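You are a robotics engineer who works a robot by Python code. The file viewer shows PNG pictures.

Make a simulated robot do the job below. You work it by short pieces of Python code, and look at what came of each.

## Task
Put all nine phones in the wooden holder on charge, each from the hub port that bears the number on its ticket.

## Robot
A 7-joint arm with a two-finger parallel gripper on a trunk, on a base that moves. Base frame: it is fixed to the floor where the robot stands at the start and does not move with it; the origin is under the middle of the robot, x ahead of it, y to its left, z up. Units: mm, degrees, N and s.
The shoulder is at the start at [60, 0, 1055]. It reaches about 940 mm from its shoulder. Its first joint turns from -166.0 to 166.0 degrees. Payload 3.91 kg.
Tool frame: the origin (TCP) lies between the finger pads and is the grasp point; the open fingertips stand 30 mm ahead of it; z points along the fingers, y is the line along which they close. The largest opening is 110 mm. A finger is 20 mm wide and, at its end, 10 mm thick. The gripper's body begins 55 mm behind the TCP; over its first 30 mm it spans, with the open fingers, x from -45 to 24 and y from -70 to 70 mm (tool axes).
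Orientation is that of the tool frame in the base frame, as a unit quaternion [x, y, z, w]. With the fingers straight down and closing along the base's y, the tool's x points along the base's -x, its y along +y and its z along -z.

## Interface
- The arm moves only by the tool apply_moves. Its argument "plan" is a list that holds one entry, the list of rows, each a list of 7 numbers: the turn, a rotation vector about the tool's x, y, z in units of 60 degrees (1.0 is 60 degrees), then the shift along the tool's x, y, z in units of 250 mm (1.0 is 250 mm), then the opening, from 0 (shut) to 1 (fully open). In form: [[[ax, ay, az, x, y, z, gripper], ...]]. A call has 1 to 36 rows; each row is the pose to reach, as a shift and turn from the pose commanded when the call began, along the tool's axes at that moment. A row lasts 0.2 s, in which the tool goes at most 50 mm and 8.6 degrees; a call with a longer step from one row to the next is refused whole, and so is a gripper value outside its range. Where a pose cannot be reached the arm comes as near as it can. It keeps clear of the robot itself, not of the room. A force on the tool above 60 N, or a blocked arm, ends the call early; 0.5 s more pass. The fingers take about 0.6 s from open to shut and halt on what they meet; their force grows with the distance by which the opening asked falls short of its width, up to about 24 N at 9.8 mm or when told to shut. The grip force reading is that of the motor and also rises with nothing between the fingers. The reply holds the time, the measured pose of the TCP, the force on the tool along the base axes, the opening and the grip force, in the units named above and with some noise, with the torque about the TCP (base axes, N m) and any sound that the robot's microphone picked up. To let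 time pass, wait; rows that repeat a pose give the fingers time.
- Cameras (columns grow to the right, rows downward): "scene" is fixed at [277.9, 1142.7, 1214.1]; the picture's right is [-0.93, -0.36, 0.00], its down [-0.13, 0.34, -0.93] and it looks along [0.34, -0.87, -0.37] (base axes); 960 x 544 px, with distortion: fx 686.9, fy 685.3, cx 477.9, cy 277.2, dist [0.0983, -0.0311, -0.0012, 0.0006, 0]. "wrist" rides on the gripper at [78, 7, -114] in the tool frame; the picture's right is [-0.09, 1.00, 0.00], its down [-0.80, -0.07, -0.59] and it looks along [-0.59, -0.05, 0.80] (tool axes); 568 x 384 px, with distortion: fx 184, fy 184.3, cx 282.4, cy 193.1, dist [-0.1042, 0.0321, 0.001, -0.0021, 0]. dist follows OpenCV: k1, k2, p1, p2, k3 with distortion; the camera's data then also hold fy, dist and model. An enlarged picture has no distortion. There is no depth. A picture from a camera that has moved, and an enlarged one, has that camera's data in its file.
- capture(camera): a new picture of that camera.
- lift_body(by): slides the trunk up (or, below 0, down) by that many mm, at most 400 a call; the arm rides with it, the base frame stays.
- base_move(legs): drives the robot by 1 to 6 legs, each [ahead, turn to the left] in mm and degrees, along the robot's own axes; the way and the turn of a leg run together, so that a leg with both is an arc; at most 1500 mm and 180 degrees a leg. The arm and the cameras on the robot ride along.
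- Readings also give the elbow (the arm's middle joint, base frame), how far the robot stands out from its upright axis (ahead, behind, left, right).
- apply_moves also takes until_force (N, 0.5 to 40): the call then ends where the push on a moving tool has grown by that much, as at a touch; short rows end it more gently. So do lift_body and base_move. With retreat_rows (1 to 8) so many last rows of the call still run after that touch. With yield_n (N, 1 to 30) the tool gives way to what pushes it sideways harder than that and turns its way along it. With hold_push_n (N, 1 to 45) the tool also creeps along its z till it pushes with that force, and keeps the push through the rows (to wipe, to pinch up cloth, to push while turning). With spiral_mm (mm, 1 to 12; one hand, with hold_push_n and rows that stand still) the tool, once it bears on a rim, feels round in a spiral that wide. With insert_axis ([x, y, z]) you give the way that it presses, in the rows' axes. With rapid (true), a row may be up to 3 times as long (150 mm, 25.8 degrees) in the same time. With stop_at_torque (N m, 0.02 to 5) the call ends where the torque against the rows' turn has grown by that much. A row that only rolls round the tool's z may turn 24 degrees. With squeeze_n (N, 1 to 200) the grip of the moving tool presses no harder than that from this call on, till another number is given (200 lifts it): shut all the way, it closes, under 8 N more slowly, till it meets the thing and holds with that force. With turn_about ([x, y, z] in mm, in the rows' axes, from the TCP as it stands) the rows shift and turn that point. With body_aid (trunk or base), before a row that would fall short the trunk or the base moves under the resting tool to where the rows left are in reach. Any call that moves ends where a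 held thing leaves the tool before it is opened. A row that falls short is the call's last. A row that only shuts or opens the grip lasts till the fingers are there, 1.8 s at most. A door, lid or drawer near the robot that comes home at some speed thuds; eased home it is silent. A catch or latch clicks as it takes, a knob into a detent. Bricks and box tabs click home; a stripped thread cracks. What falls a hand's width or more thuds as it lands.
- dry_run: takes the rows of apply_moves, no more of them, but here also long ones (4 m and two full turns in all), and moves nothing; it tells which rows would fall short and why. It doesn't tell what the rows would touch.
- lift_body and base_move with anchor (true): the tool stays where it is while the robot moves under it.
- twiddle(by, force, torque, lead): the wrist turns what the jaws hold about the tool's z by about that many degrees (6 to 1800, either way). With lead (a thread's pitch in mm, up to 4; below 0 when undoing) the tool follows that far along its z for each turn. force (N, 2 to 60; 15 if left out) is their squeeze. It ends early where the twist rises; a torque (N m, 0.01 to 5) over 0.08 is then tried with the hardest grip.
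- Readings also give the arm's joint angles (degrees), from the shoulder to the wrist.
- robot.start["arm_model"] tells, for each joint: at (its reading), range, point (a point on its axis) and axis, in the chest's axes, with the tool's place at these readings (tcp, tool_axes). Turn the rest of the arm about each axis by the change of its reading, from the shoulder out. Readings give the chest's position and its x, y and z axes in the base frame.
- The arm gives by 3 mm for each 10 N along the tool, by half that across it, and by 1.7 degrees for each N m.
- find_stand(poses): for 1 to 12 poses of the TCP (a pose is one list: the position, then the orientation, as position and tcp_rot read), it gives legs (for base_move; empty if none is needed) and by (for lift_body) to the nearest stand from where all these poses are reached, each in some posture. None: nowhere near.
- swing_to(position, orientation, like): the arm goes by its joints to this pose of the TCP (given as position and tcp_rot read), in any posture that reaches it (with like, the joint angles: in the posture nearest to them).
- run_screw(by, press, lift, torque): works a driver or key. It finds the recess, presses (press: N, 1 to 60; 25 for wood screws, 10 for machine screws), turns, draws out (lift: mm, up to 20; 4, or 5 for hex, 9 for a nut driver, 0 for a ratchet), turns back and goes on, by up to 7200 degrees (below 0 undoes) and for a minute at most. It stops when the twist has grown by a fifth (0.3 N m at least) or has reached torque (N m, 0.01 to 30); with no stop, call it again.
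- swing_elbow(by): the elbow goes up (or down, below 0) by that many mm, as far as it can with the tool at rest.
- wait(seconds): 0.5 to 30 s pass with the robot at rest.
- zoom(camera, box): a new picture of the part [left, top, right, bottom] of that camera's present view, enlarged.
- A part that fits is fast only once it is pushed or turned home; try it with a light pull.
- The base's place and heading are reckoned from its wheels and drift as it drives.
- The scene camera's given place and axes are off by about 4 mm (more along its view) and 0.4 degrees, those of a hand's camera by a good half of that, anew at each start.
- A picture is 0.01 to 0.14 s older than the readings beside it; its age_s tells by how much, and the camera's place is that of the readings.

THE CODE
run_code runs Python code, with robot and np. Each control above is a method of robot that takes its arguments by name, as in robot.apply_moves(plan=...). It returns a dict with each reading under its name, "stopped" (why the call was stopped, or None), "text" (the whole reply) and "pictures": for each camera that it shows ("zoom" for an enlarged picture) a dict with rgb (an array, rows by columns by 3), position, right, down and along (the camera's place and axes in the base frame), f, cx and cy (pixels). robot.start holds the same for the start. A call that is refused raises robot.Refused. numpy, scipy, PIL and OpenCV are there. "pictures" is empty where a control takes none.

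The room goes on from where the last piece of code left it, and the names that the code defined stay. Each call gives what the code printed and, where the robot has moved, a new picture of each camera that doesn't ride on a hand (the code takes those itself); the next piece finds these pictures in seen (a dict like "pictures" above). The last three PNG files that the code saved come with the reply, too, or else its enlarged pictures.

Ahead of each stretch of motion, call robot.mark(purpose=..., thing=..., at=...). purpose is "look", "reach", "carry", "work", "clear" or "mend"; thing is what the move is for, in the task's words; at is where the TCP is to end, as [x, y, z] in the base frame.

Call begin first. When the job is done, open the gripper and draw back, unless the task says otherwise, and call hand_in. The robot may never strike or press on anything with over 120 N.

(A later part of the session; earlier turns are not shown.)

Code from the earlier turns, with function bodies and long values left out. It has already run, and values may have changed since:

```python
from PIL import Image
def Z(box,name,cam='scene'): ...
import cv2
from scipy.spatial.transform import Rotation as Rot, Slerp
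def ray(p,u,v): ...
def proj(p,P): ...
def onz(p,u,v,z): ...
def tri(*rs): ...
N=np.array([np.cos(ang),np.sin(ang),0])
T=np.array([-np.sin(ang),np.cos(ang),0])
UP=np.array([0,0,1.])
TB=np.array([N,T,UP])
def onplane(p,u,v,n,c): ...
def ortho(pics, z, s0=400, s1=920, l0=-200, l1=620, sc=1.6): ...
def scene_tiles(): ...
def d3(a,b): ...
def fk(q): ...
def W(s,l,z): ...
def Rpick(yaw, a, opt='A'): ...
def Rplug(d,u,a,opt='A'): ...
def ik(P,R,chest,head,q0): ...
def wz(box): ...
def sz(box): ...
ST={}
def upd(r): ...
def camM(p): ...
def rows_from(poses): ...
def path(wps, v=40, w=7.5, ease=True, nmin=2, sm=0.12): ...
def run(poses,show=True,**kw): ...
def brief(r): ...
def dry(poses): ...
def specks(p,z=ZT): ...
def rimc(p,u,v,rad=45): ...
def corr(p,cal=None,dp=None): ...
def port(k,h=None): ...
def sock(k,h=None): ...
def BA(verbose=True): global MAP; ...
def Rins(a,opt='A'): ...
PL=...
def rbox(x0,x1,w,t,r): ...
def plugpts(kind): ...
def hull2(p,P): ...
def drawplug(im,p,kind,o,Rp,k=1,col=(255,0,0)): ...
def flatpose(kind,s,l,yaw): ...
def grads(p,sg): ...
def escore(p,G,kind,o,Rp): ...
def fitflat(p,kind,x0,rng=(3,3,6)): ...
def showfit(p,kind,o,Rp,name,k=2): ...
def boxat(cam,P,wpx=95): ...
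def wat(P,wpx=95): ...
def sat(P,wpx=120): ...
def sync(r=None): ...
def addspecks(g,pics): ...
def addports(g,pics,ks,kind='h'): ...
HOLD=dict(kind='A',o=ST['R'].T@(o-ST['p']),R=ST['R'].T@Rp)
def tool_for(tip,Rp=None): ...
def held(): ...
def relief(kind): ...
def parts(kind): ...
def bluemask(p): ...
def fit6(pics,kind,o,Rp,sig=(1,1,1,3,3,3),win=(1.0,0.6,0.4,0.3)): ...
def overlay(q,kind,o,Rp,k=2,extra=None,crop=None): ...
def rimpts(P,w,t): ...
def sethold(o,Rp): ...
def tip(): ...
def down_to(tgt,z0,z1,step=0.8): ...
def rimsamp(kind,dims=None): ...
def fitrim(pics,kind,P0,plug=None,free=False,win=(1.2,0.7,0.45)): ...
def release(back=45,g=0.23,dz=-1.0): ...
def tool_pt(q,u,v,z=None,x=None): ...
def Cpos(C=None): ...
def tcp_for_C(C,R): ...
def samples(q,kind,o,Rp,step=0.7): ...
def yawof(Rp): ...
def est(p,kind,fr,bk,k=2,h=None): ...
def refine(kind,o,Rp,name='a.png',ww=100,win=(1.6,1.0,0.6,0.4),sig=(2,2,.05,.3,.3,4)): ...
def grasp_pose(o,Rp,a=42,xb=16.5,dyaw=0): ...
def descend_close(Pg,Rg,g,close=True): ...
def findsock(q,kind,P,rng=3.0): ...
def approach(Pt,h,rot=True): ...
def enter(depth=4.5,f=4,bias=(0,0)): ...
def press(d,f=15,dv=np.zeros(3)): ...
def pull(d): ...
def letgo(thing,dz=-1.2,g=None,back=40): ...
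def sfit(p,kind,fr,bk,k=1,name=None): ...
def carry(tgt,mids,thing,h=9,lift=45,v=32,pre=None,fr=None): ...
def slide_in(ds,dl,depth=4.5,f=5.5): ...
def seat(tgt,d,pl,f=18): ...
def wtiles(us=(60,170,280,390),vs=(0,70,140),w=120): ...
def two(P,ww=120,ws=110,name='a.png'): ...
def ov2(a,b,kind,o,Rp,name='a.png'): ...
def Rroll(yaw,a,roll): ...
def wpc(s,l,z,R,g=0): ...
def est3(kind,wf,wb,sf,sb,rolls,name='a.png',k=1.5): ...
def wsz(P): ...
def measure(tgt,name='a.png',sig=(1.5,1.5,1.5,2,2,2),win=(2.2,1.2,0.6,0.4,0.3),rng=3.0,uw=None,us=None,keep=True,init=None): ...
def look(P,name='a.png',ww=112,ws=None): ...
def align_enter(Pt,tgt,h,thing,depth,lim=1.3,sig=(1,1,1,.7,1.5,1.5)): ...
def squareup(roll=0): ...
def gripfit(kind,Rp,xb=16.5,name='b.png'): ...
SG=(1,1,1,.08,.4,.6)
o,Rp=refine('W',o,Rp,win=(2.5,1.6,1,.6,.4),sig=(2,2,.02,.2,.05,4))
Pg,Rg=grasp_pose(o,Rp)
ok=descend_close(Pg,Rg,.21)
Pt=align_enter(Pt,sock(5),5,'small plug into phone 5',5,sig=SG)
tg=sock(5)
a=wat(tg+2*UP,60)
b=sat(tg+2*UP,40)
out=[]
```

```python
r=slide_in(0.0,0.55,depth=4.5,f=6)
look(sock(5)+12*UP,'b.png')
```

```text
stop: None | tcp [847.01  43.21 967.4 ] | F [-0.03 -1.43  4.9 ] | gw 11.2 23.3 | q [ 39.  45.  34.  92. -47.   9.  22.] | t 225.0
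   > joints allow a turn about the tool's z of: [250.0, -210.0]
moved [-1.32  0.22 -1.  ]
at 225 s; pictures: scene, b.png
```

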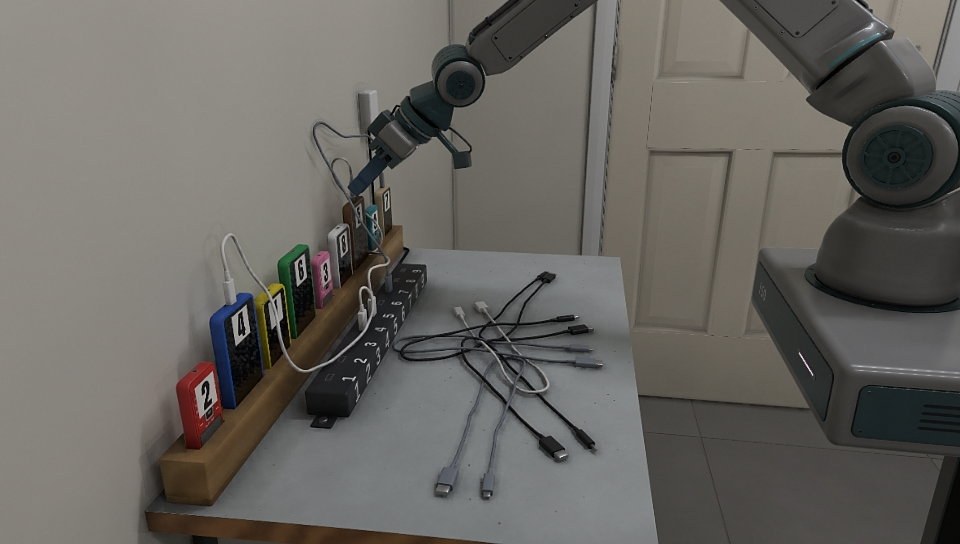

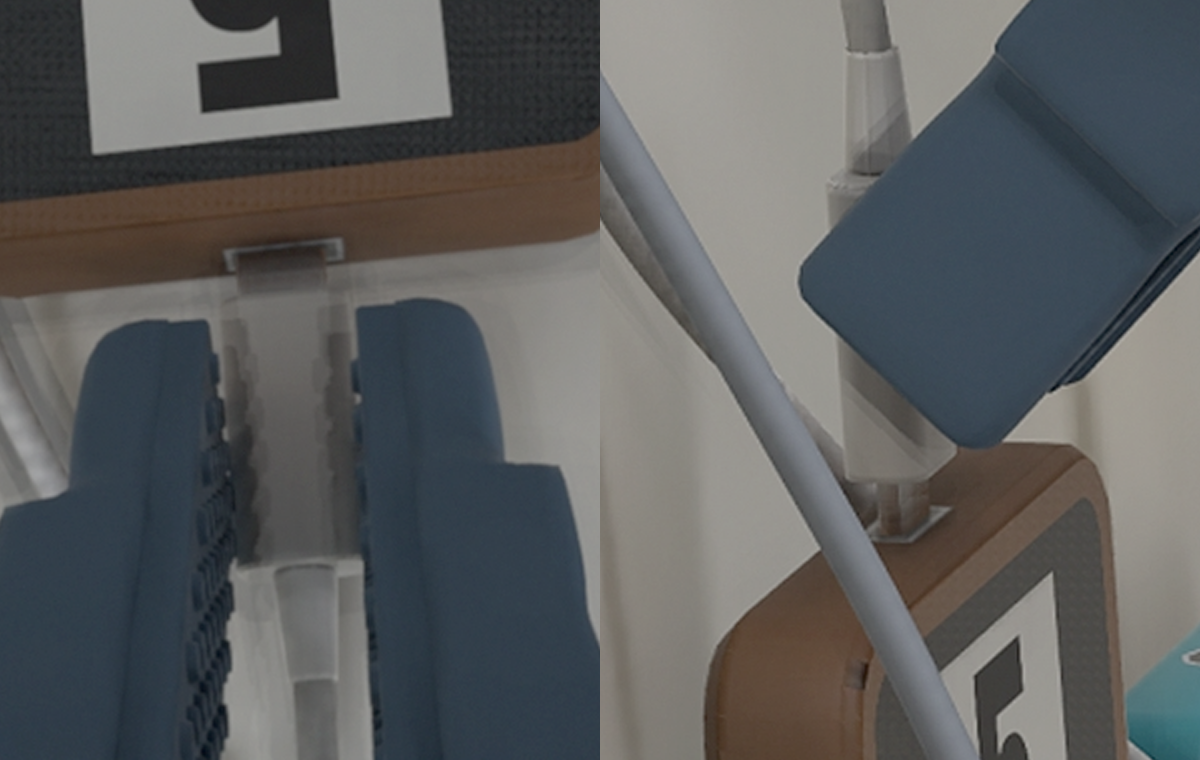

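```python
r=seat(sock(5),9,6.2,16)
```

```text
stop: None | tcp [847.41  44.49 963.03] | F [-0.47 -0.71 11.4 ] | gw 11.2 23.7 | q [ 38.  45.  32.  92. -47.   8.  22.] | t 227.0
   > joints allow a turn about the tool's z of: [250.0, -220.0]
   > heard: snap
moved [ 0.4   1.28 -4.36]
stop: None | tcp [846.92  43.09 962.91] | F [-0.59  0.55  2.5 ] | gw 11.2 24.2 | q [ 39.  45.  33.  92. -47.   9.  22.] | t 228.1
   > mean force: [-0.09, -1.17, 1.74]
   > joints allow a turn about the tool's z of: [250.0, -210.0]
moved [-0.49 -1.4  -0.13]
at 228 s; pictures: scene, b.png
```

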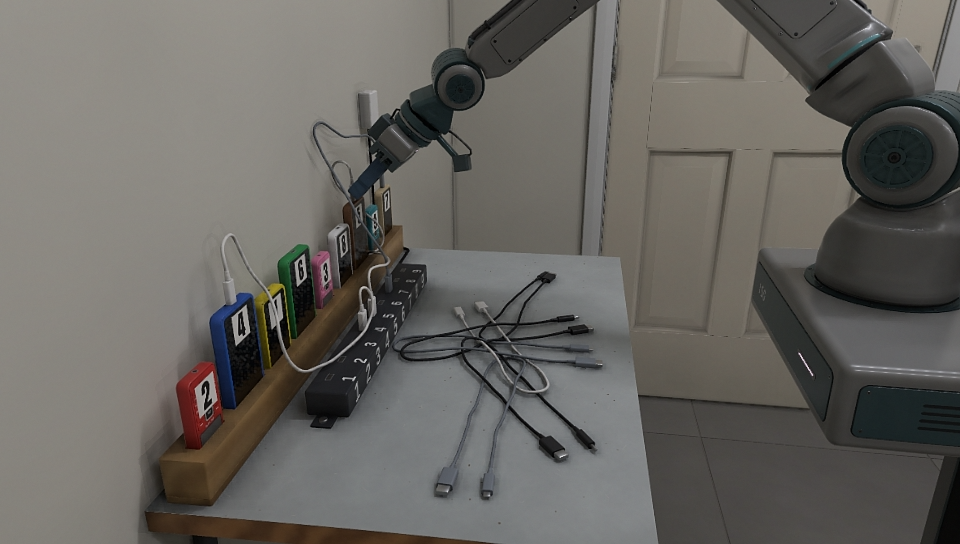

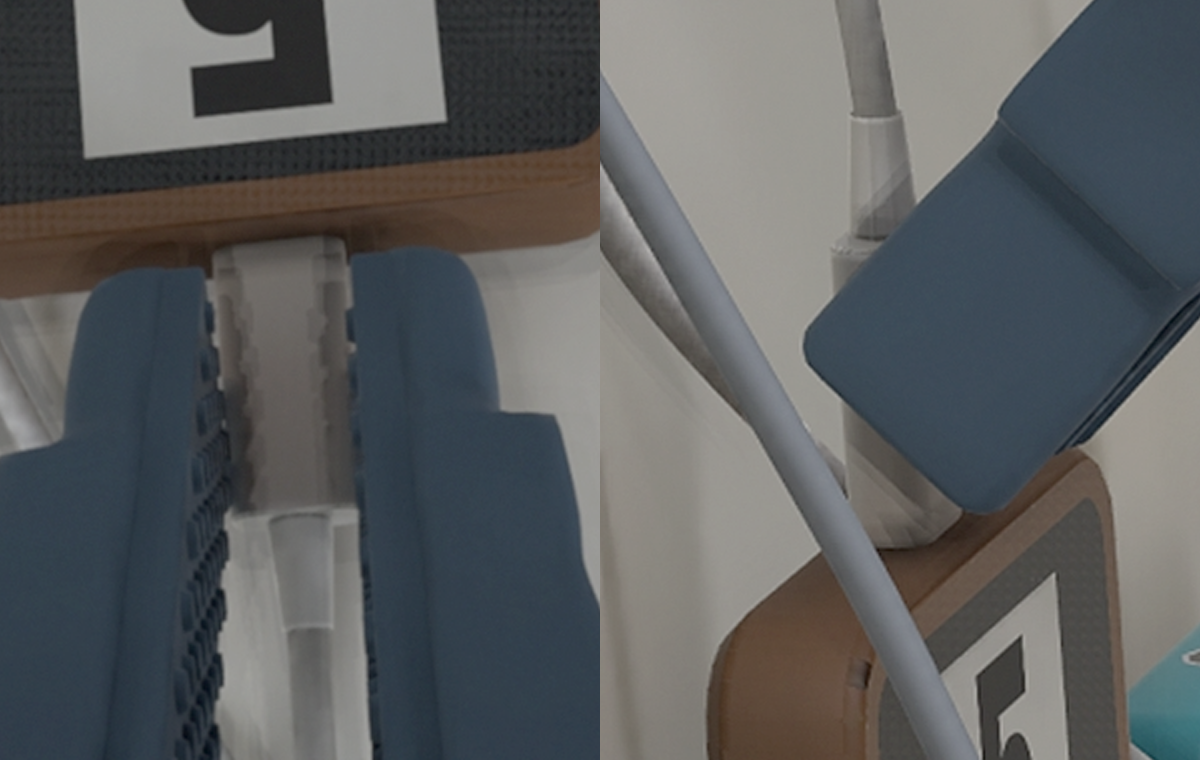

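```python
r=pull(2.4)
look(sock(5)+12*UP,'b.png')
z1=sz([380,255,640,402]); Image.fromarray(cv2.resize(np.clip(255*(z1['rgb']/255.)**0.8,0,255).astype(np.uint8),None,fx=1.5,fy=1.5,interpolation=cv2.INTER_CUBIC)).save('a.png')
zk2=sat(W(690,95,785),90); Image.fromarray(zk2['rgb']).save('c.png')
```

```text
stop: None | tcp [847.49  43.03 963.49] | F [ 0.55  0.59 -1.2 ] | gw 11.2 24.1 | q [ 39.  45.  34.  91. -47.  10.  22.] | t 229.2
   > mean force: [-0.15, -0.05, -1.12]
   > joints allow a turn about the tool's z of: [250.0, -210.0]
moved [ 0.57 -0.07  0.59]
at 229 s; pictures: scene, b.png, a.png, c.png
```

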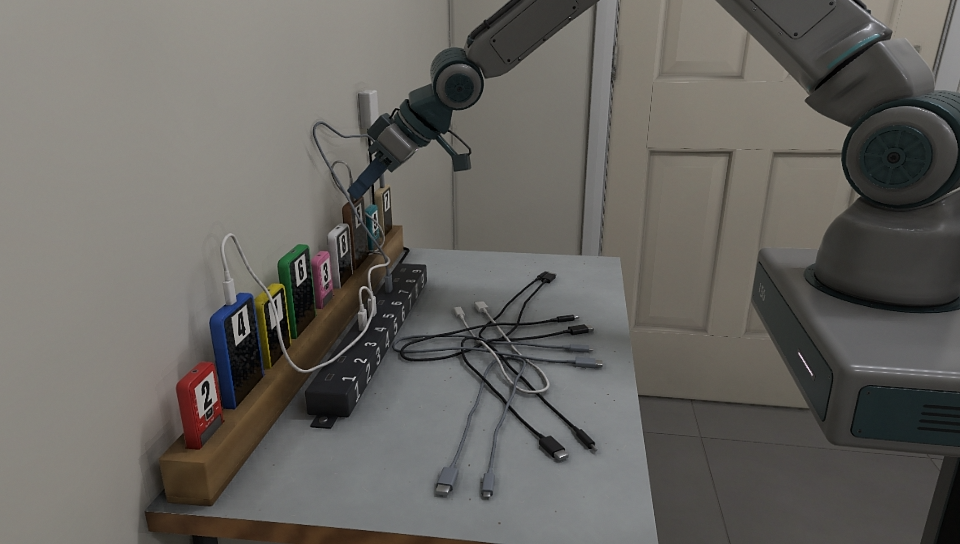

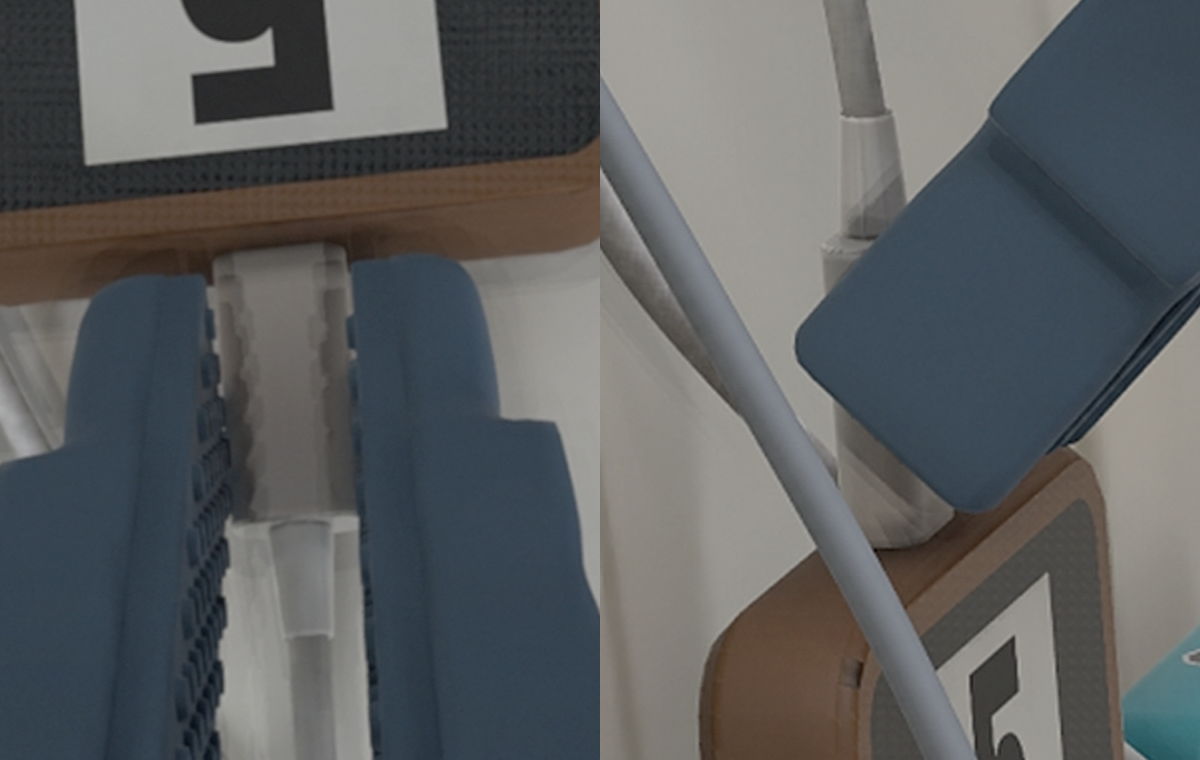

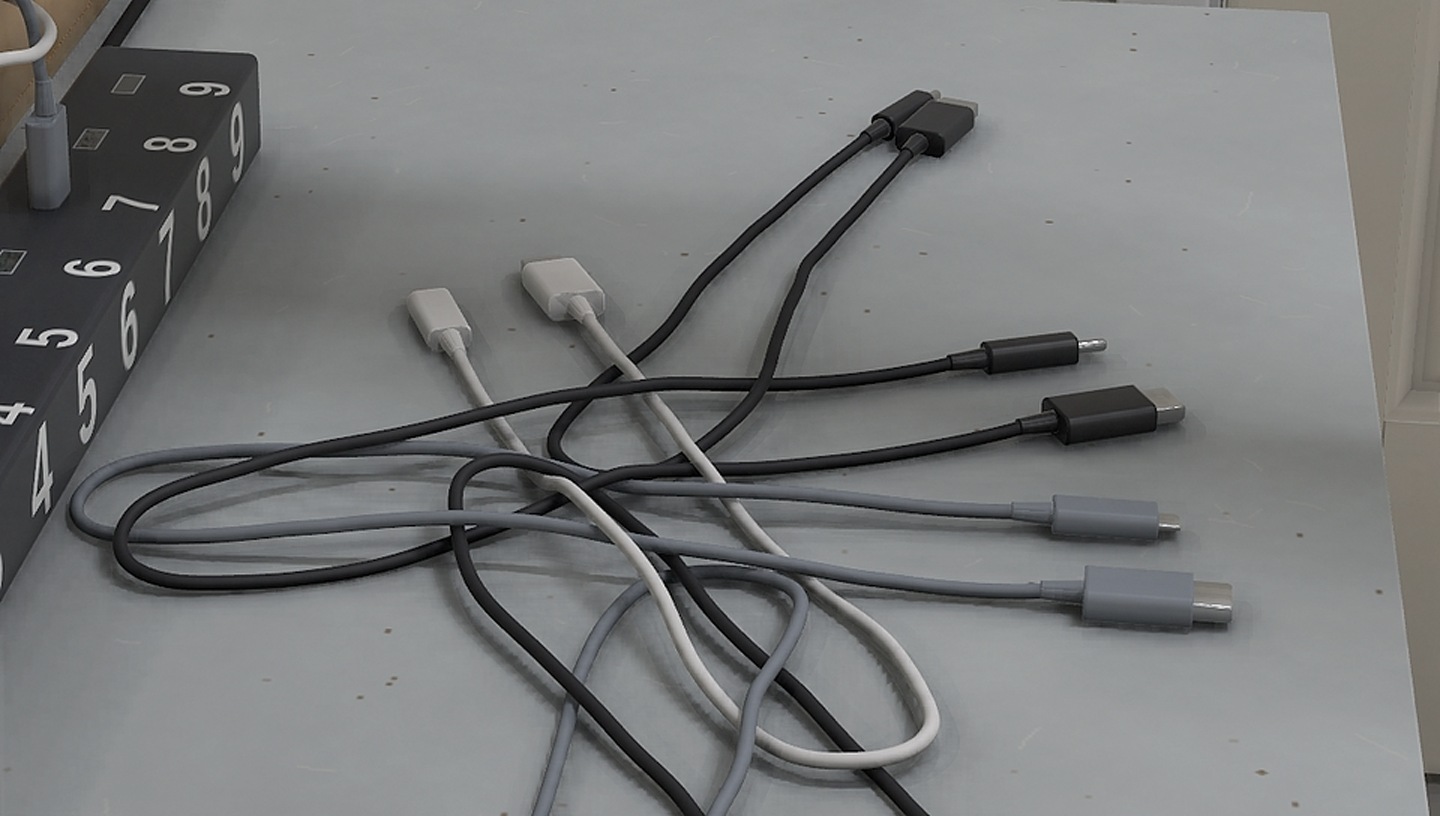

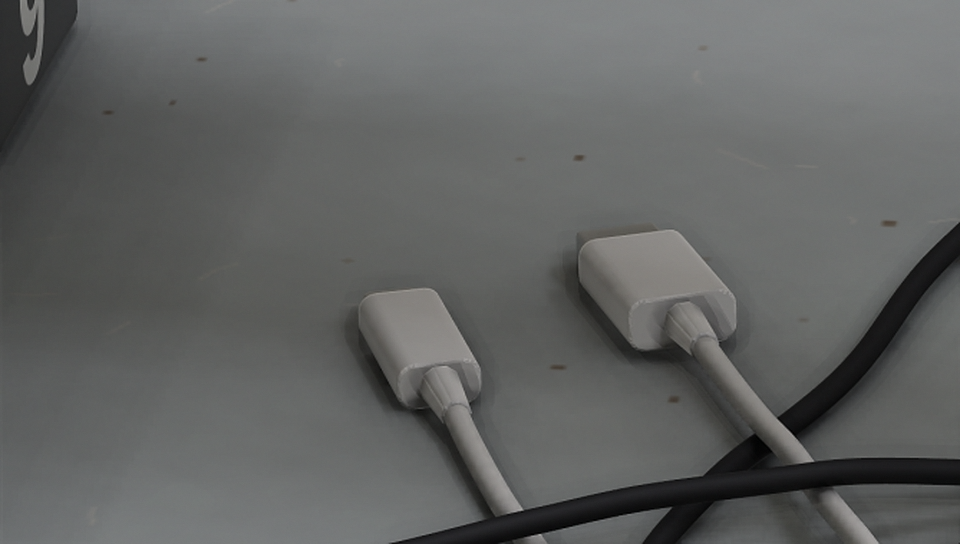

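```python
o,Rp=sfit(zk2,'A',(633,235),(682,296),name='a.png')
Pg,Rg=grasp_pose(o,Rp); print(TB@Pg, TB@ST['p'])
```

```text
A [669.33  85.67 784.05] -65.0 [ 0.24  0.16 -0.    5.2   2.44 -1.  ] [149]
[656.54 115.11 807.01] [847.49  43.03 963.49]
at 229 s; pictures: a.png
```

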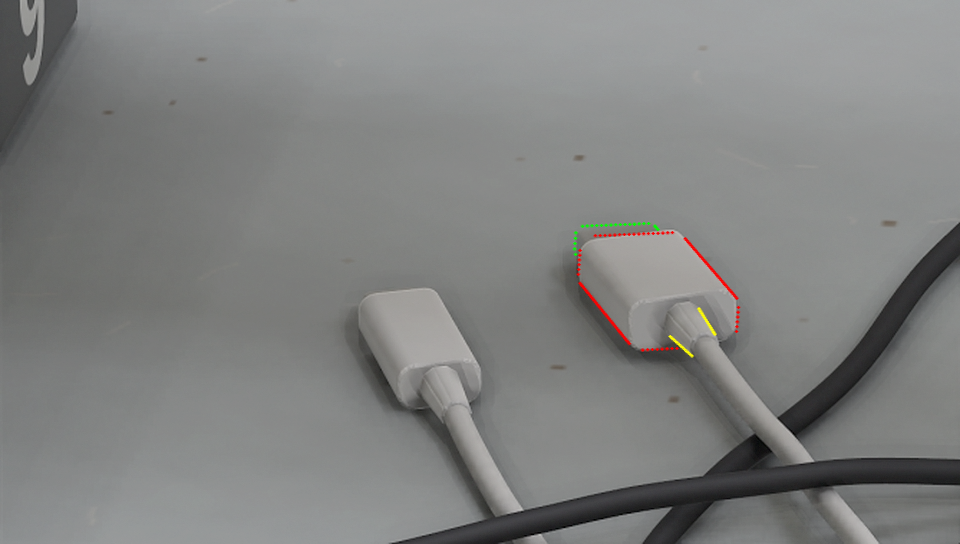

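```python
def reach(o,Rp,thing,mids,g,lg=None,a=42,back=55,fr=None,dzl=-1.0,dyaw=0,Rg=None,Pg=None,v=40):
    if Rg is None: Pg,Rg=grasp_pose(o,Rp,a,dyaw=dyaw)
    p0,R0_=ST['p'].copy(),ST['R'].copy(); sl=Slerp([0,1],Rot.from_matrix([R0_,Rg]))
    fr=fr or [(i+1)/(len(mids)+1) for i in range(len(mids))]
    g0=(PL[HOLD['kind']]['Wd']+8)/110; pb=p0-back*R0_[:,2]+6*UP
    def mk(): return path([(pb,R0_,g0)]+[(m,sl(f).as_matrix(),g) for m,f in zip(mids,fr)]+[(Pg+55*UP,Rg,g),(Pg+22*UP,Rg,g)],v=v)
    ps=mk(); d=robot.dry_run(plan=[rows_from(ps[:36])])['text']; print(len(ps),d)
    if not d.startswith('every'): return None
    letgo(lg,dz=dzl,back=back); ps=mk()
    robot.mark(purpose='reach',thing=thing,at=Pg.tolist())
    return run(ps)
r=reach(o,Rp,'USB plug of the third white cable',[W(740,70,990),W(680,105,920)],.25,lg='small plug in phone 5',fr=[.2,.8])
if r: o,Rp=refine('A',o,Rp,win=(2.5,1.6,1,.6,.4),sig=(2,2,.02,.2,.05,4))
```

```text
23 every row is in reach
stop: None | tcp [657.45 116.52 829.37] | F [-1.28 -0.21  0.6 ] | gw 27.0 0.0 | q [  16.   49.   27.  119. -101.   63.  -24.] | t 235.0
   > joints allow a turn about the tool's z of: [200.0, -150.0]
plug [669.79  84.92 784.02] -65.0 corr [0.87 0.1  0.   0.04 0.   0.  ] [161]
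at 235 s; pictures: scene, a.png
```

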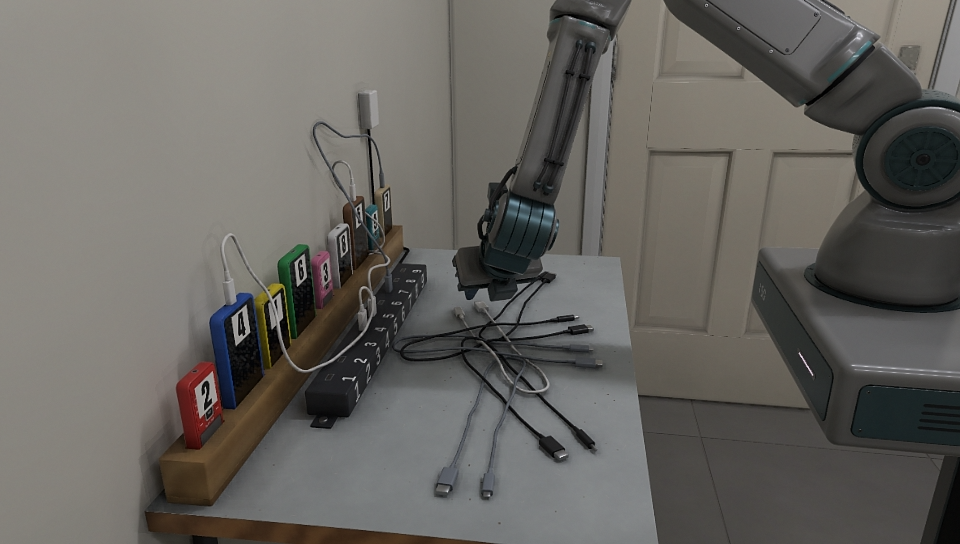

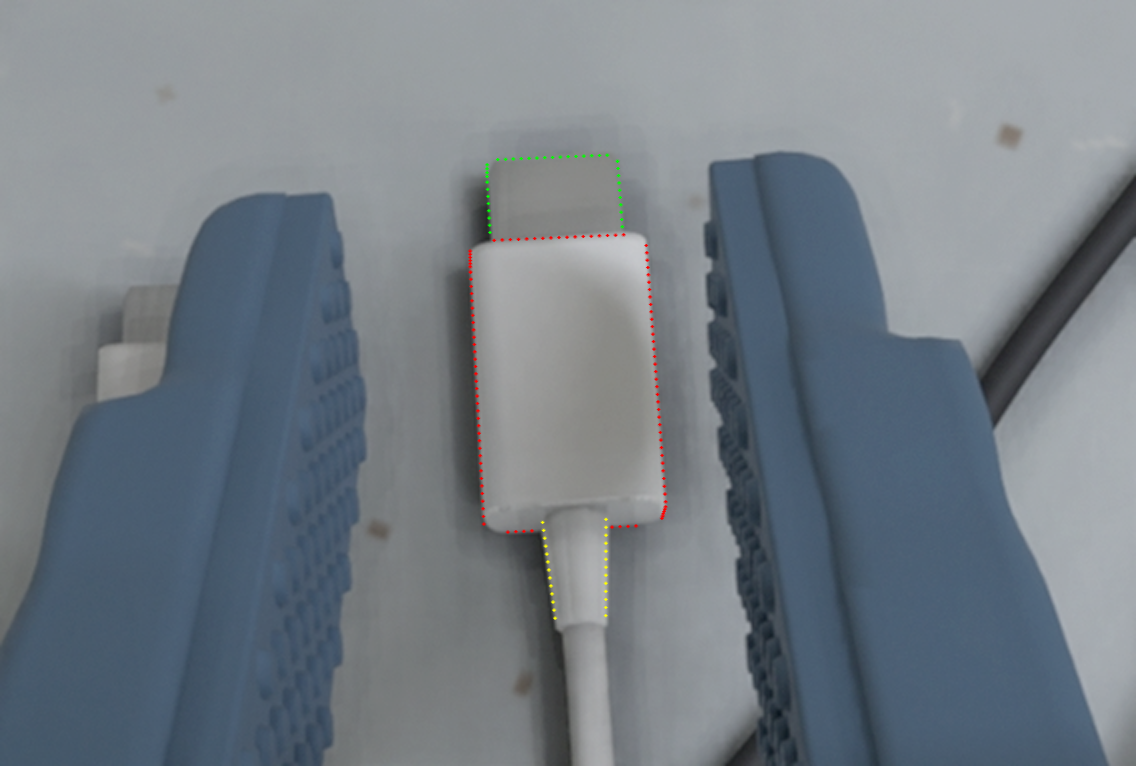

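```python
Pg,Rg=grasp_pose(o,Rp); ok=descend_close(Pg,Rg,.24)
if ok: gripfit('A',Rp)
zz=sz([300,170,500,380]); Image.fromarray(cv2.resize(np.clip(255*(zz['rgb']/255.)**0.8,0,255).astype(np.uint8),None,fx=1.6,fy=1.6,interpolation=cv2.INTER_CUBIC)).save('a.png')
pw=robot.capture(camera='wrist')['pictures']['wrist']; Image.fromarray(cv2.resize(pw['rgb'],None,fx=2,fy=2,interpolation=cv2.INTER_CUBIC)).save('c.png')
```

```text
stop: stopped in row 8: the force on the tool changed by as much as was asked; the commanded pose now lies on the row's line, as far along as the tool got | tcp [655.88 114.83 807.51] | F [-0.31 -0.03  0.9 ] | gw 26.9 0.1 | q [  15.   52.   26.  118. -104.   63.  -22.] | t 237.0
   > joints allow a turn about the tool's z of: [220.0, -150.0]
   > stopped in row 8: the force on the tool changed by as much as was asked; the commanded pose now lies on the row's line, as far along as the tool got
C [661.6  100.31 779.99]
stop: None | tcp [656.08 115.01 807.52] | F [-0.35  0.7   0.8 ] | gw 15.0 24.1 | q [  15.   52.   26.  118. -104.   63.  -22.] | t 237.8
   > mean force: [0.24, -0.04, 0.68]
   > joints allow a turn about the tool's z of: [220.0, -150.0]
grip corr [0.02 0.49 0.   0.   0.   0.68] [92]
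[ 4.41  0.41 39.25]
at 238 s; pictures: scene, b.png, a.png, c.png
```

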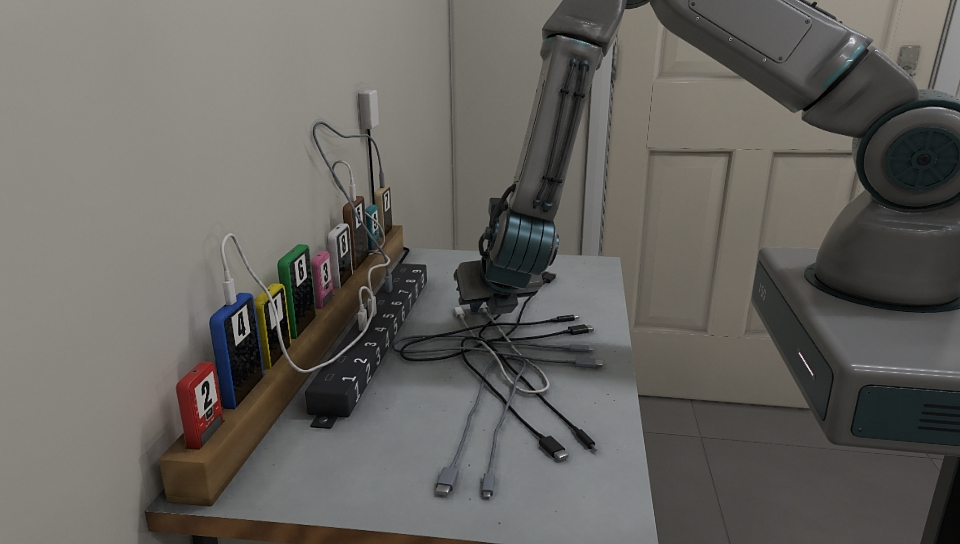

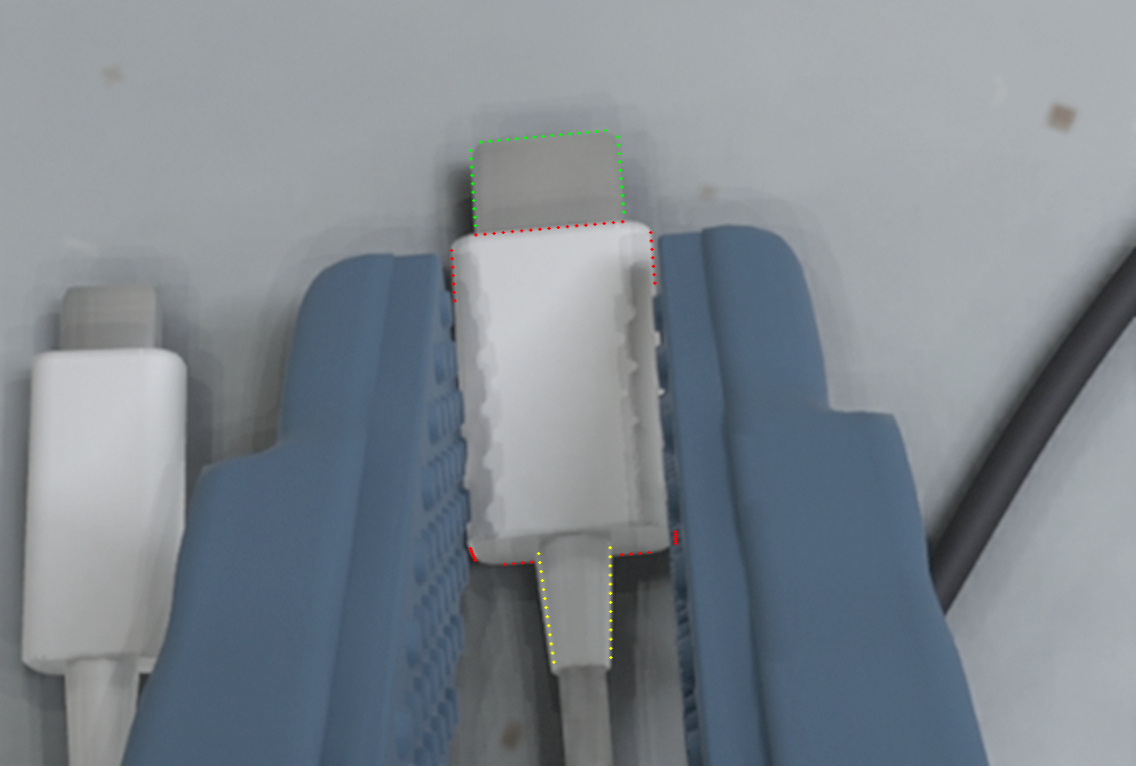

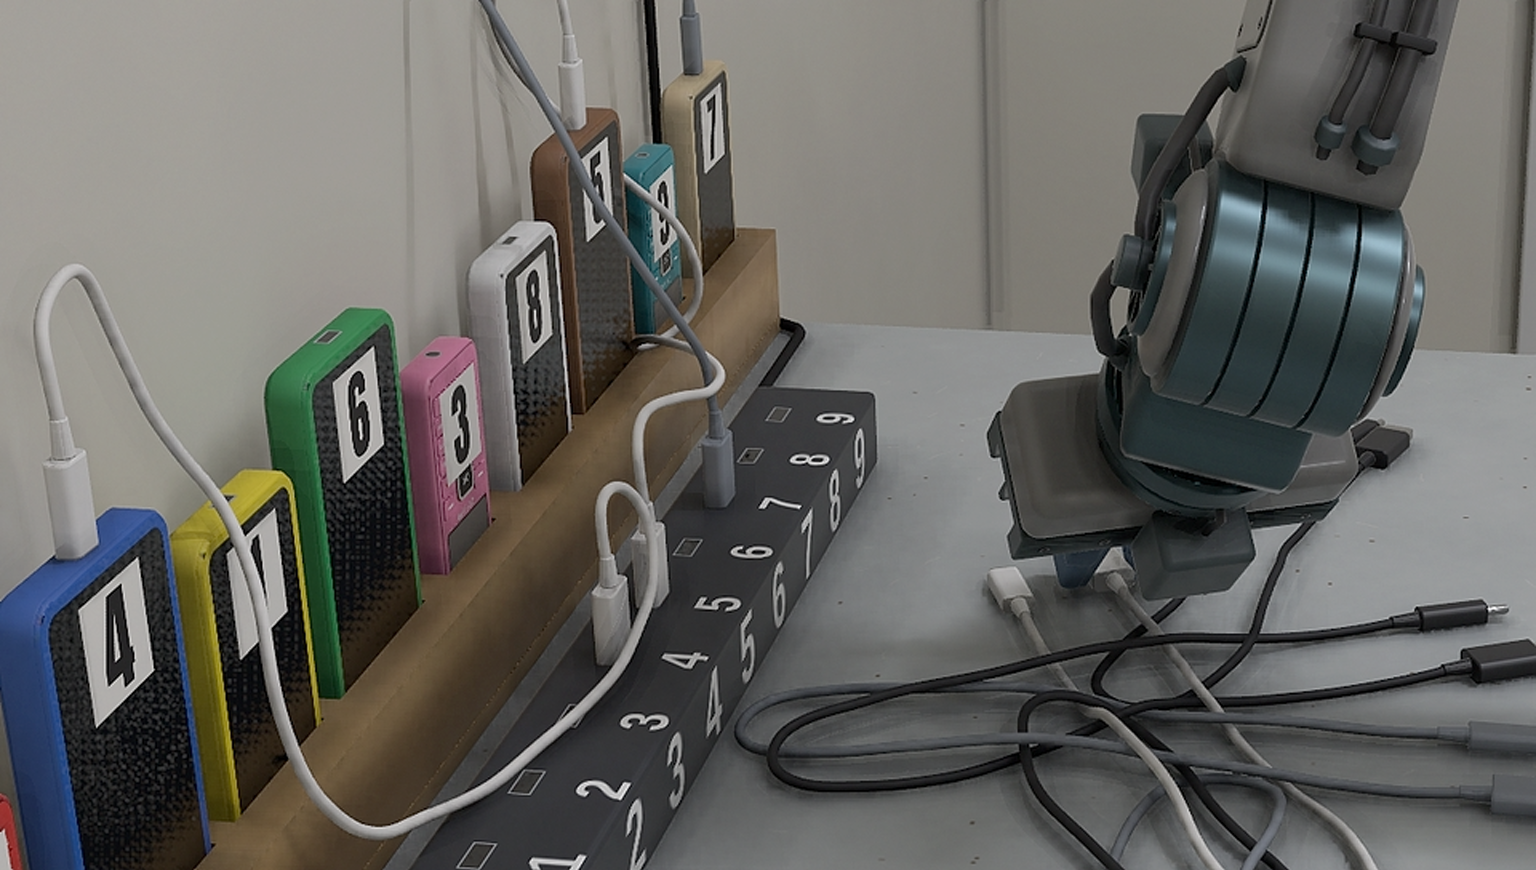

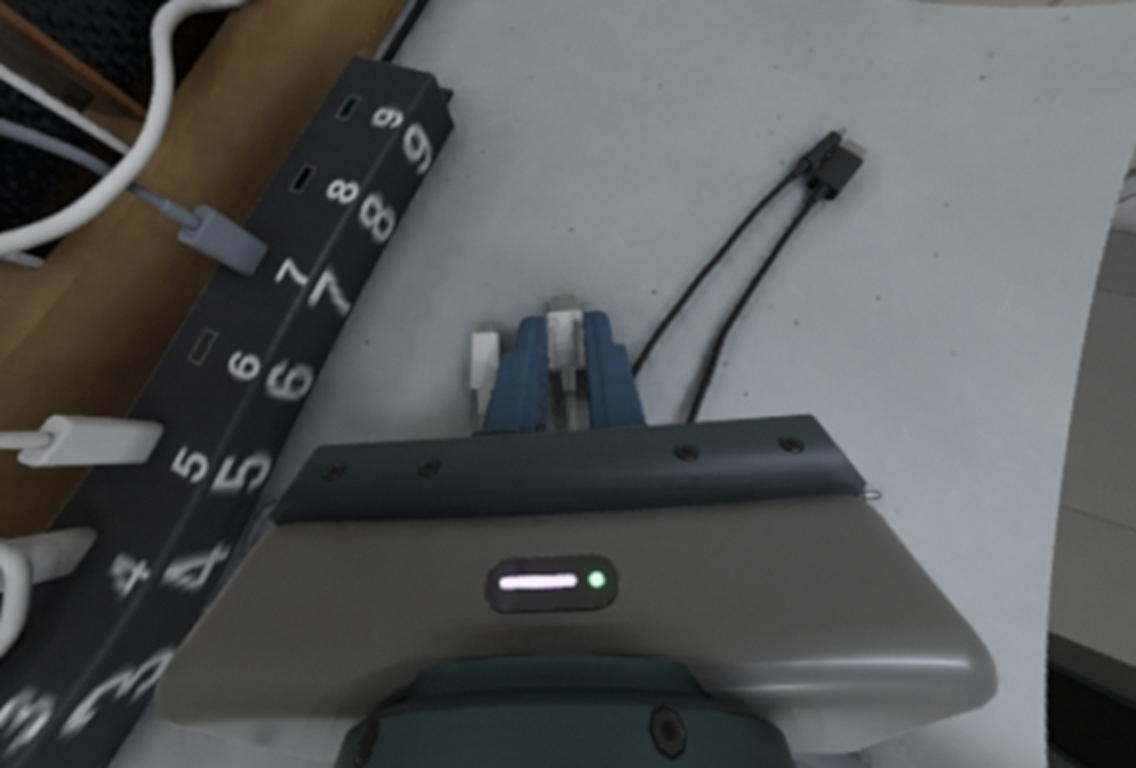

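```python
def carry2(tgt,mids,thing,h=10,lift=35,v=30,pre=(-40,0,22),over=8,fr=None,w=7,go=True,purpose='carry'):
    Pi,Ri=tool_for(tgt+h*UP); p0,R0_=ST['p'].copy(),ST['R'].copy(); sl=Slerp([0,1],Rot.from_matrix([R0_,Ri]))
    fr=fr or [(i+1)/(len(mids)+1) for i in range(len(mids))]
    pr=Pi+pre[0]*N+pre[1]*T+pre[2]*UP
    first=p0+lift*UP if np.isscalar(lift) else p0+lift[0]*N+lift[1]*T+lift[2]*UP
    ps=path([(first,R0_,0)]+[(m,sl(f).as_matrix(),0) for m,f in zip(mids,fr)]+[(pr,Ri,0),(Pi+over*UP+0.15*(pr-Pi)*[1,1,0],Ri,0),(Pi,Ri,0)],v=v,w=w)
    ps=ps[:-1]+[((ps[-2][0]*.35+Pi*.65),Ri,0),ps[-1]]
    d=robot.dry_run(plan=[rows_from(ps[:36])])['text']; print(len(ps),d)
    if not go:
        for p,R,g in ps:
            t_=p+R@(HOLD['o']+HOLD['R'][:,0]*PL[HOLD['kind']]['ml']); print('tcp',np.round(TB@p),'tip',np.round(TB@t_),'z',np.round(TB@R[:,2],2),'dir',np.round(TB@R@HOLD['R'][:,0],2),'cam',np.round(TB@(p+R@np.array([78,7,-114]))))
        return ps
    if not d.startswith('every'): return None
    robot.mark(purpose=purpose,thing=thing,at=(Pi-h*UP).tolist())
    r=run(ps); print('err',TB@(ST['p']-Pi)); return r
qs=corr(zz); qw=pw
print(TB@tri(ray(qs,690/1.6,395/1.6),ray(corr(pw),95/2,198/2)) if not isinstance(tri(ray(qs,690/1.6,395/1.6),ray(corr(pw),95/2,198/2)),tuple) else tri(ray(qs,690/1.6,395/1.6),ray(corr(pw),95/2,198/2)))
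_=carry2(port(6),[W(695,140,875)],'x',go=False,fr=[.55])
```

```text
Traceback (most recent call last):
  File "code101", line 18, in <module>
    print(TB@tri(ray(qs,690/1.6,395/1.6),ray(corr(pw),95/2,198/2)) if not isinstance(tri(ray(qs,690/1.6,395/1.6),ray(corr(pw),95/2,198/2)),tuple) else tri(ray(qs,690/1.6,395/1.6),ray(corr(pw),95/2,198/2)))
                                                                                                                     ~~~~^^^^
  File "code19", line 34, in corr
    cal=cal or CAL; c=cal['s'] if p['cam']=='scene' else cal['w']; M=camM(p); q=dict(p)
                                  ~^^^^^^^
KeyError: 'cam'
at 238 s; pictures: none, as the robot has not moved
```

```python
pw['cam']='wrist'
try:
    t_=tri(ray(qs,690/1.6,395/1.6),ray(corr(pw),95/2,198/2)); print(t_, TB@t_[0] if isinstance(t_,tuple) else TB@t_)
except Exception as e: print(e)
_=carry2(port(6),[W(695,140,875)],'x',go=False,fr=[.55])
```

```text
(array([759.12, 304.59, 855.89]), [0.02, 0.02]) [808.44 124.34 855.89]
25 every row is in reach
tcp [656. 115. 819.] tip [673.  78. 796.] z [ 0.31 -0.67 -0.67] dir [ 0.43 -0.9  -0.  ] cam [636. 142. 954.]
tcp [657. 116. 836.] tip [674.  79. 812.] z [ 0.31 -0.66 -0.68] dir [ 0.41 -0.91 -0.02] cam [636. 139. 970.]
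tcp [660. 117. 846.] tip [675.  81. 820.] z [ 0.29 -0.64 -0.71] dir [ 0.36 -0.93 -0.06] cam [635. 135. 981.]
tcp [663. 120. 849.] tip [677.  84. 821.] z [ 0.28 -0.61 -0.74] dir [ 0.29 -0.95 -0.11] cam [633. 129. 983.]
tcp [667. 122. 852.] tip [679.  88. 822.] z [ 0.27 -0.57 -0.77] dir [ 0.22 -0.96 -0.17] cam [630. 123. 985.]
tcp [671. 124. 855.] tip [682.  91. 823.] z [ 0.27 -0.53 -0.8 ] dir [ 0.15 -0.96 -0.24] cam [627. 119. 986.]
tcp [674. 127. 858.] tip [684.  95. 824.] z [ 0.27 -0.49 -0.83] dir [ 0.09 -0.95 -0.31] cam [624. 114. 986.]
tcp [678. 129. 861.] tip [687. 100. 825.] z [ 0.27 -0.44 -0.85] dir [ 0.04 -0.93 -0.38] cam [620. 111. 985.]
tcp [681. 131. 864.] tip [691. 104. 827.] z [ 0.28 -0.4  -0.87] dir [-0.01 -0.9  -0.45] cam [616. 109. 983.]
tcp [685. 134. 867.] tip [694. 109. 828.] z [ 0.3  -0.35 -0.89] dir [-0.06 -0.86 -0.52] cam [612. 108. 981.]
tcp [689. 136. 870.] tip [698. 113. 830.] z [ 0.32 -0.31 -0.9 ] dir [-0.09 -0.81 -0.58] cam [608. 107. 978.]
tcp [692. 138. 873.] tip [702. 118. 831.] z [ 0.34 -0.26 -0.9 ] dir [-0.13 -0.75 -0.65] cam [604. 108. 975.]
tcp [696. 140. 875.] tip [706. 123. 833.] z [ 0.36 -0.22 -0.9 ] dir [-0.15 -0.69 -0.71] cam [601. 110. 970.]
tcp [701. 143. 876.] tip [712. 127. 833.] z [ 0.39 -0.18 -0.9 ] dir [-0.16 -0.62 -0.77] cam [599. 112. 964.]
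tcp [706. 145. 878.] tip [718. 132. 834.] z [ 0.42 -0.14 -0.89] dir [-0.17 -0.54 -0.82] cam [597. 116. 958.]
tcp [711. 147. 879.] tip [724. 136. 835.] z [ 0.46 -0.11 -0.88] dir [-0.17 -0.46 -0.87] cam [596. 121. 952.]
tcp [716. 149. 880.] tip [730. 141. 836.] z [ 0.49 -0.08 -0.87] dir [-0.15 -0.38 -0.91] cam [596. 127. 945.]
tcp [721. 151. 881.] tip [737. 145. 837.] z [ 0.53 -0.05 -0.85] dir [-0.14 -0.3  -0.94] cam [597. 134. 939.]
tcp [726. 153. 882.] tip [744. 149. 839.] z [ 0.57 -0.03 -0.82] dir [-0.11 -0.22 -0.97] cam [598. 142. 932.]
tcp [731. 155. 883.] tip [751. 153. 841.] z [ 0.61 -0.01 -0.79] dir [-0.07 -0.13 -0.99] cam [600. 150. 927.]
tcp [737. 157. 884.] tip [759. 157. 842.] z [ 0.64 -0.   -0.77] dir [-0.03 -0.06 -1.  ] cam [604. 159. 921.]
tcp [752. 158. 879.] tip [774. 159. 839.] z [ 0.66  0.   -0.75] dir [-0.01 -0.01 -1.  ] cam [618. 164. 913.]
tcp [771. 158. 871.] tip [794. 159. 830.] z [ 0.67  0.   -0.74] dir [ 0. -0. -1.] cam [637. 166. 903.]
tcp [776. 158. 866.] tip [799. 159. 825.] z [ 0.67  0.   -0.74] dir [-0. -0. -1.] cam [642. 166. 898.]
tcp [779. 158. 863.] tip [802. 159. 822.] z [ 0.67  0.   -0.74] dir [ 0. -0. -1.] cam [645. 166. 896.]
at 238 s; pictures: scene
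```

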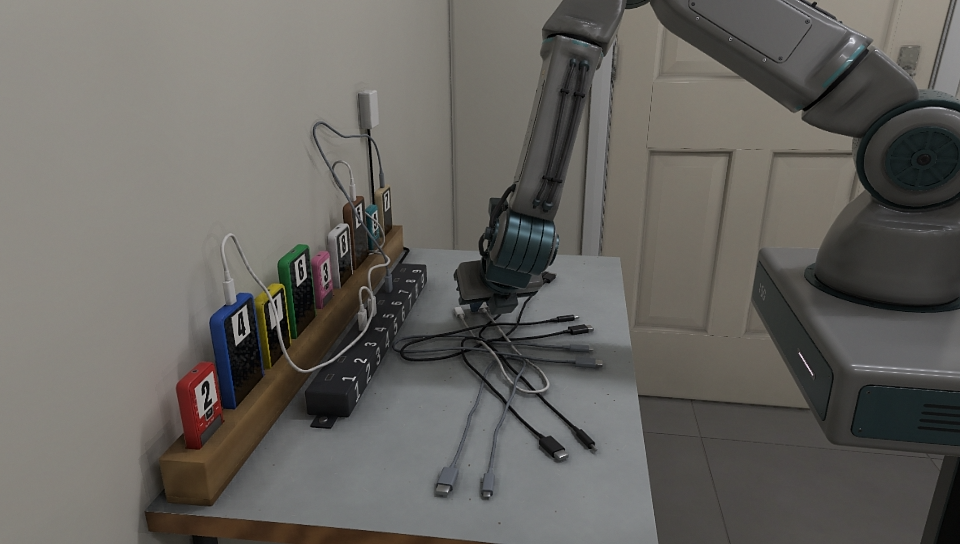

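```python
r=carry2(port(6),[W(695,140,875)],'USB plug to hub port 6',fr=[.55])
if r: Pt=measure(port(6),sig=(1.5,1.5,1.5,.08,1.5,1))
```

```text
25 every row is in reach
stop: None | tcp [779.4  158.11 863.22] | F [-0.8  -0.33 -0.6 ] | gw 15.0 24.4 | q [  45.   58.   53.  111. -129.   32.   97.] | t 243.4
   > joints allow a turn about the tool's z of: [130.0, -320.0]
err [ 0.01 -0.36 -0.04]
fit [-0.43  0.05  0.93 -0.03  1.79  0.48] [105, 108] | sock [802.04 159.95 812.84] shift [-0.36  0.89  0.38] cam [-0.07  0.04 -0.13] scores 40 36
tip-socket [-0.25 -1.38  9.94] ang [-0.43 -1.92 -0.22]
at 243 s; pictures: scene, a.png
```

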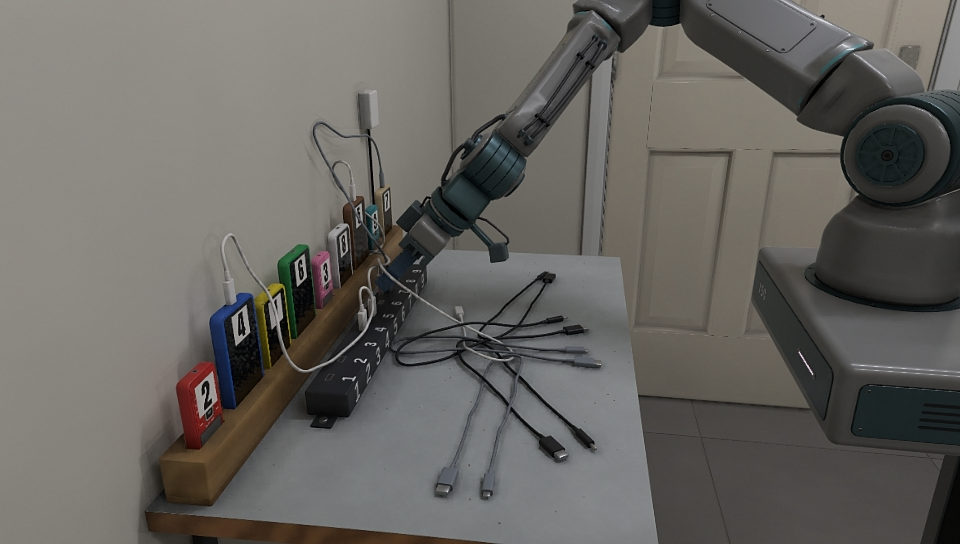

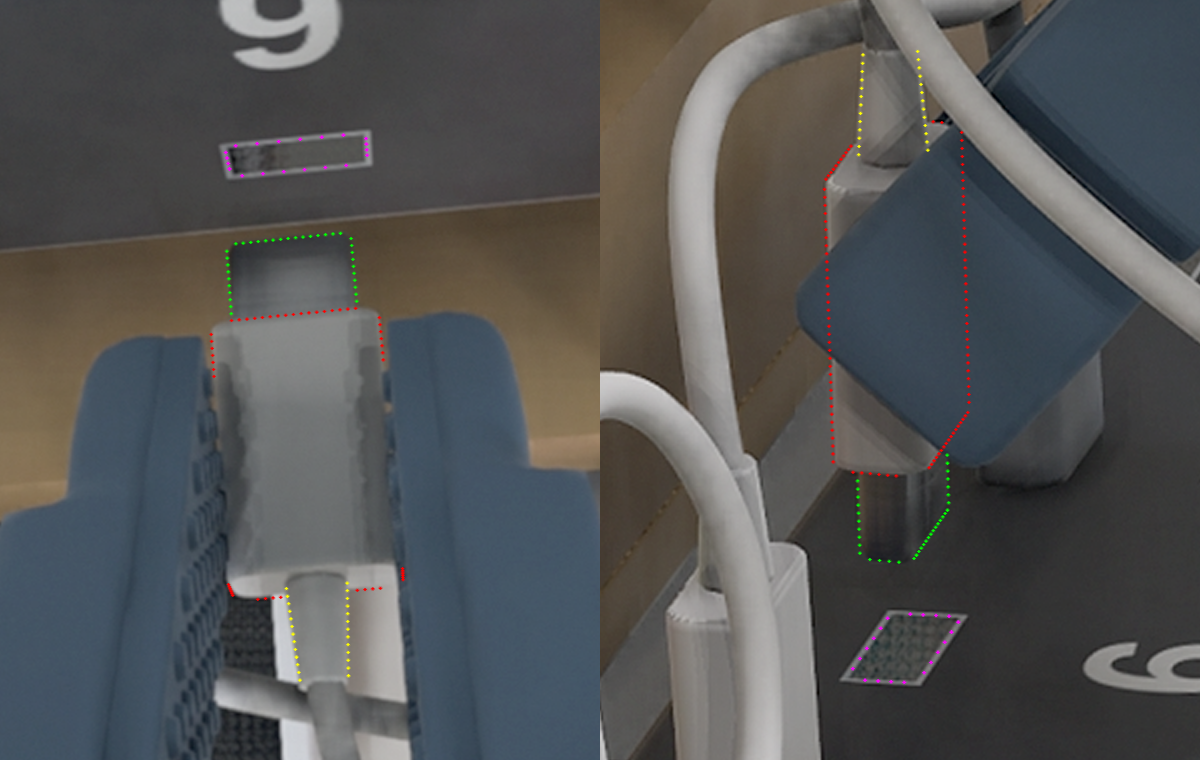

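```python
Pt=align_enter(Pt,port(6),6.5,'USB plug into hub port 6',6,sig=SG)
```

```text
stop: None | tcp [780.41 158.37 859.  ] | F [-0.73 -0.04 -0.9 ] | gw 15.0 24.3 | q [  44.   57.   52.  110. -124.   30.   94.] | t 244.4
   > joints allow a turn about the tool's z of: [130.0, -320.0]
fit [ 0.18  0.02 -0.33 -0.03 -0.03 -0.21] [104, 105] | sock [802.52 158.63 812.21] shift [ 0.11 -0.44 -0.25] cam [ 1.05 -0.54  1.88] scores 40 34
tip-socket [0.2  0.2  7.38] ang [0.41 0.24 0.11]
stop: stopped in row 13: the force on the tool changed by as much as was asked; the commanded pose now lies on the row's line, as far along as the tool got | tcp [780.81 158.81 851.17] | F [ 0.58 -0.14  0.6 ] | gw 15.0 24.1 | q [  44.   59.   52.  110. -126.   30.   95.] | t 247.4
   > joints allow a turn about the tool's z of: [130.0, -320.0]
   > stopped in row 13: the force on the tool changed by as much as was asked; the commanded pose now lies on the row's line, as far along as the tool got
moved [ 0.4   0.44 -7.82] h was 7.375349555324306
at 247 s; pictures: scene, a.png, b.png
```

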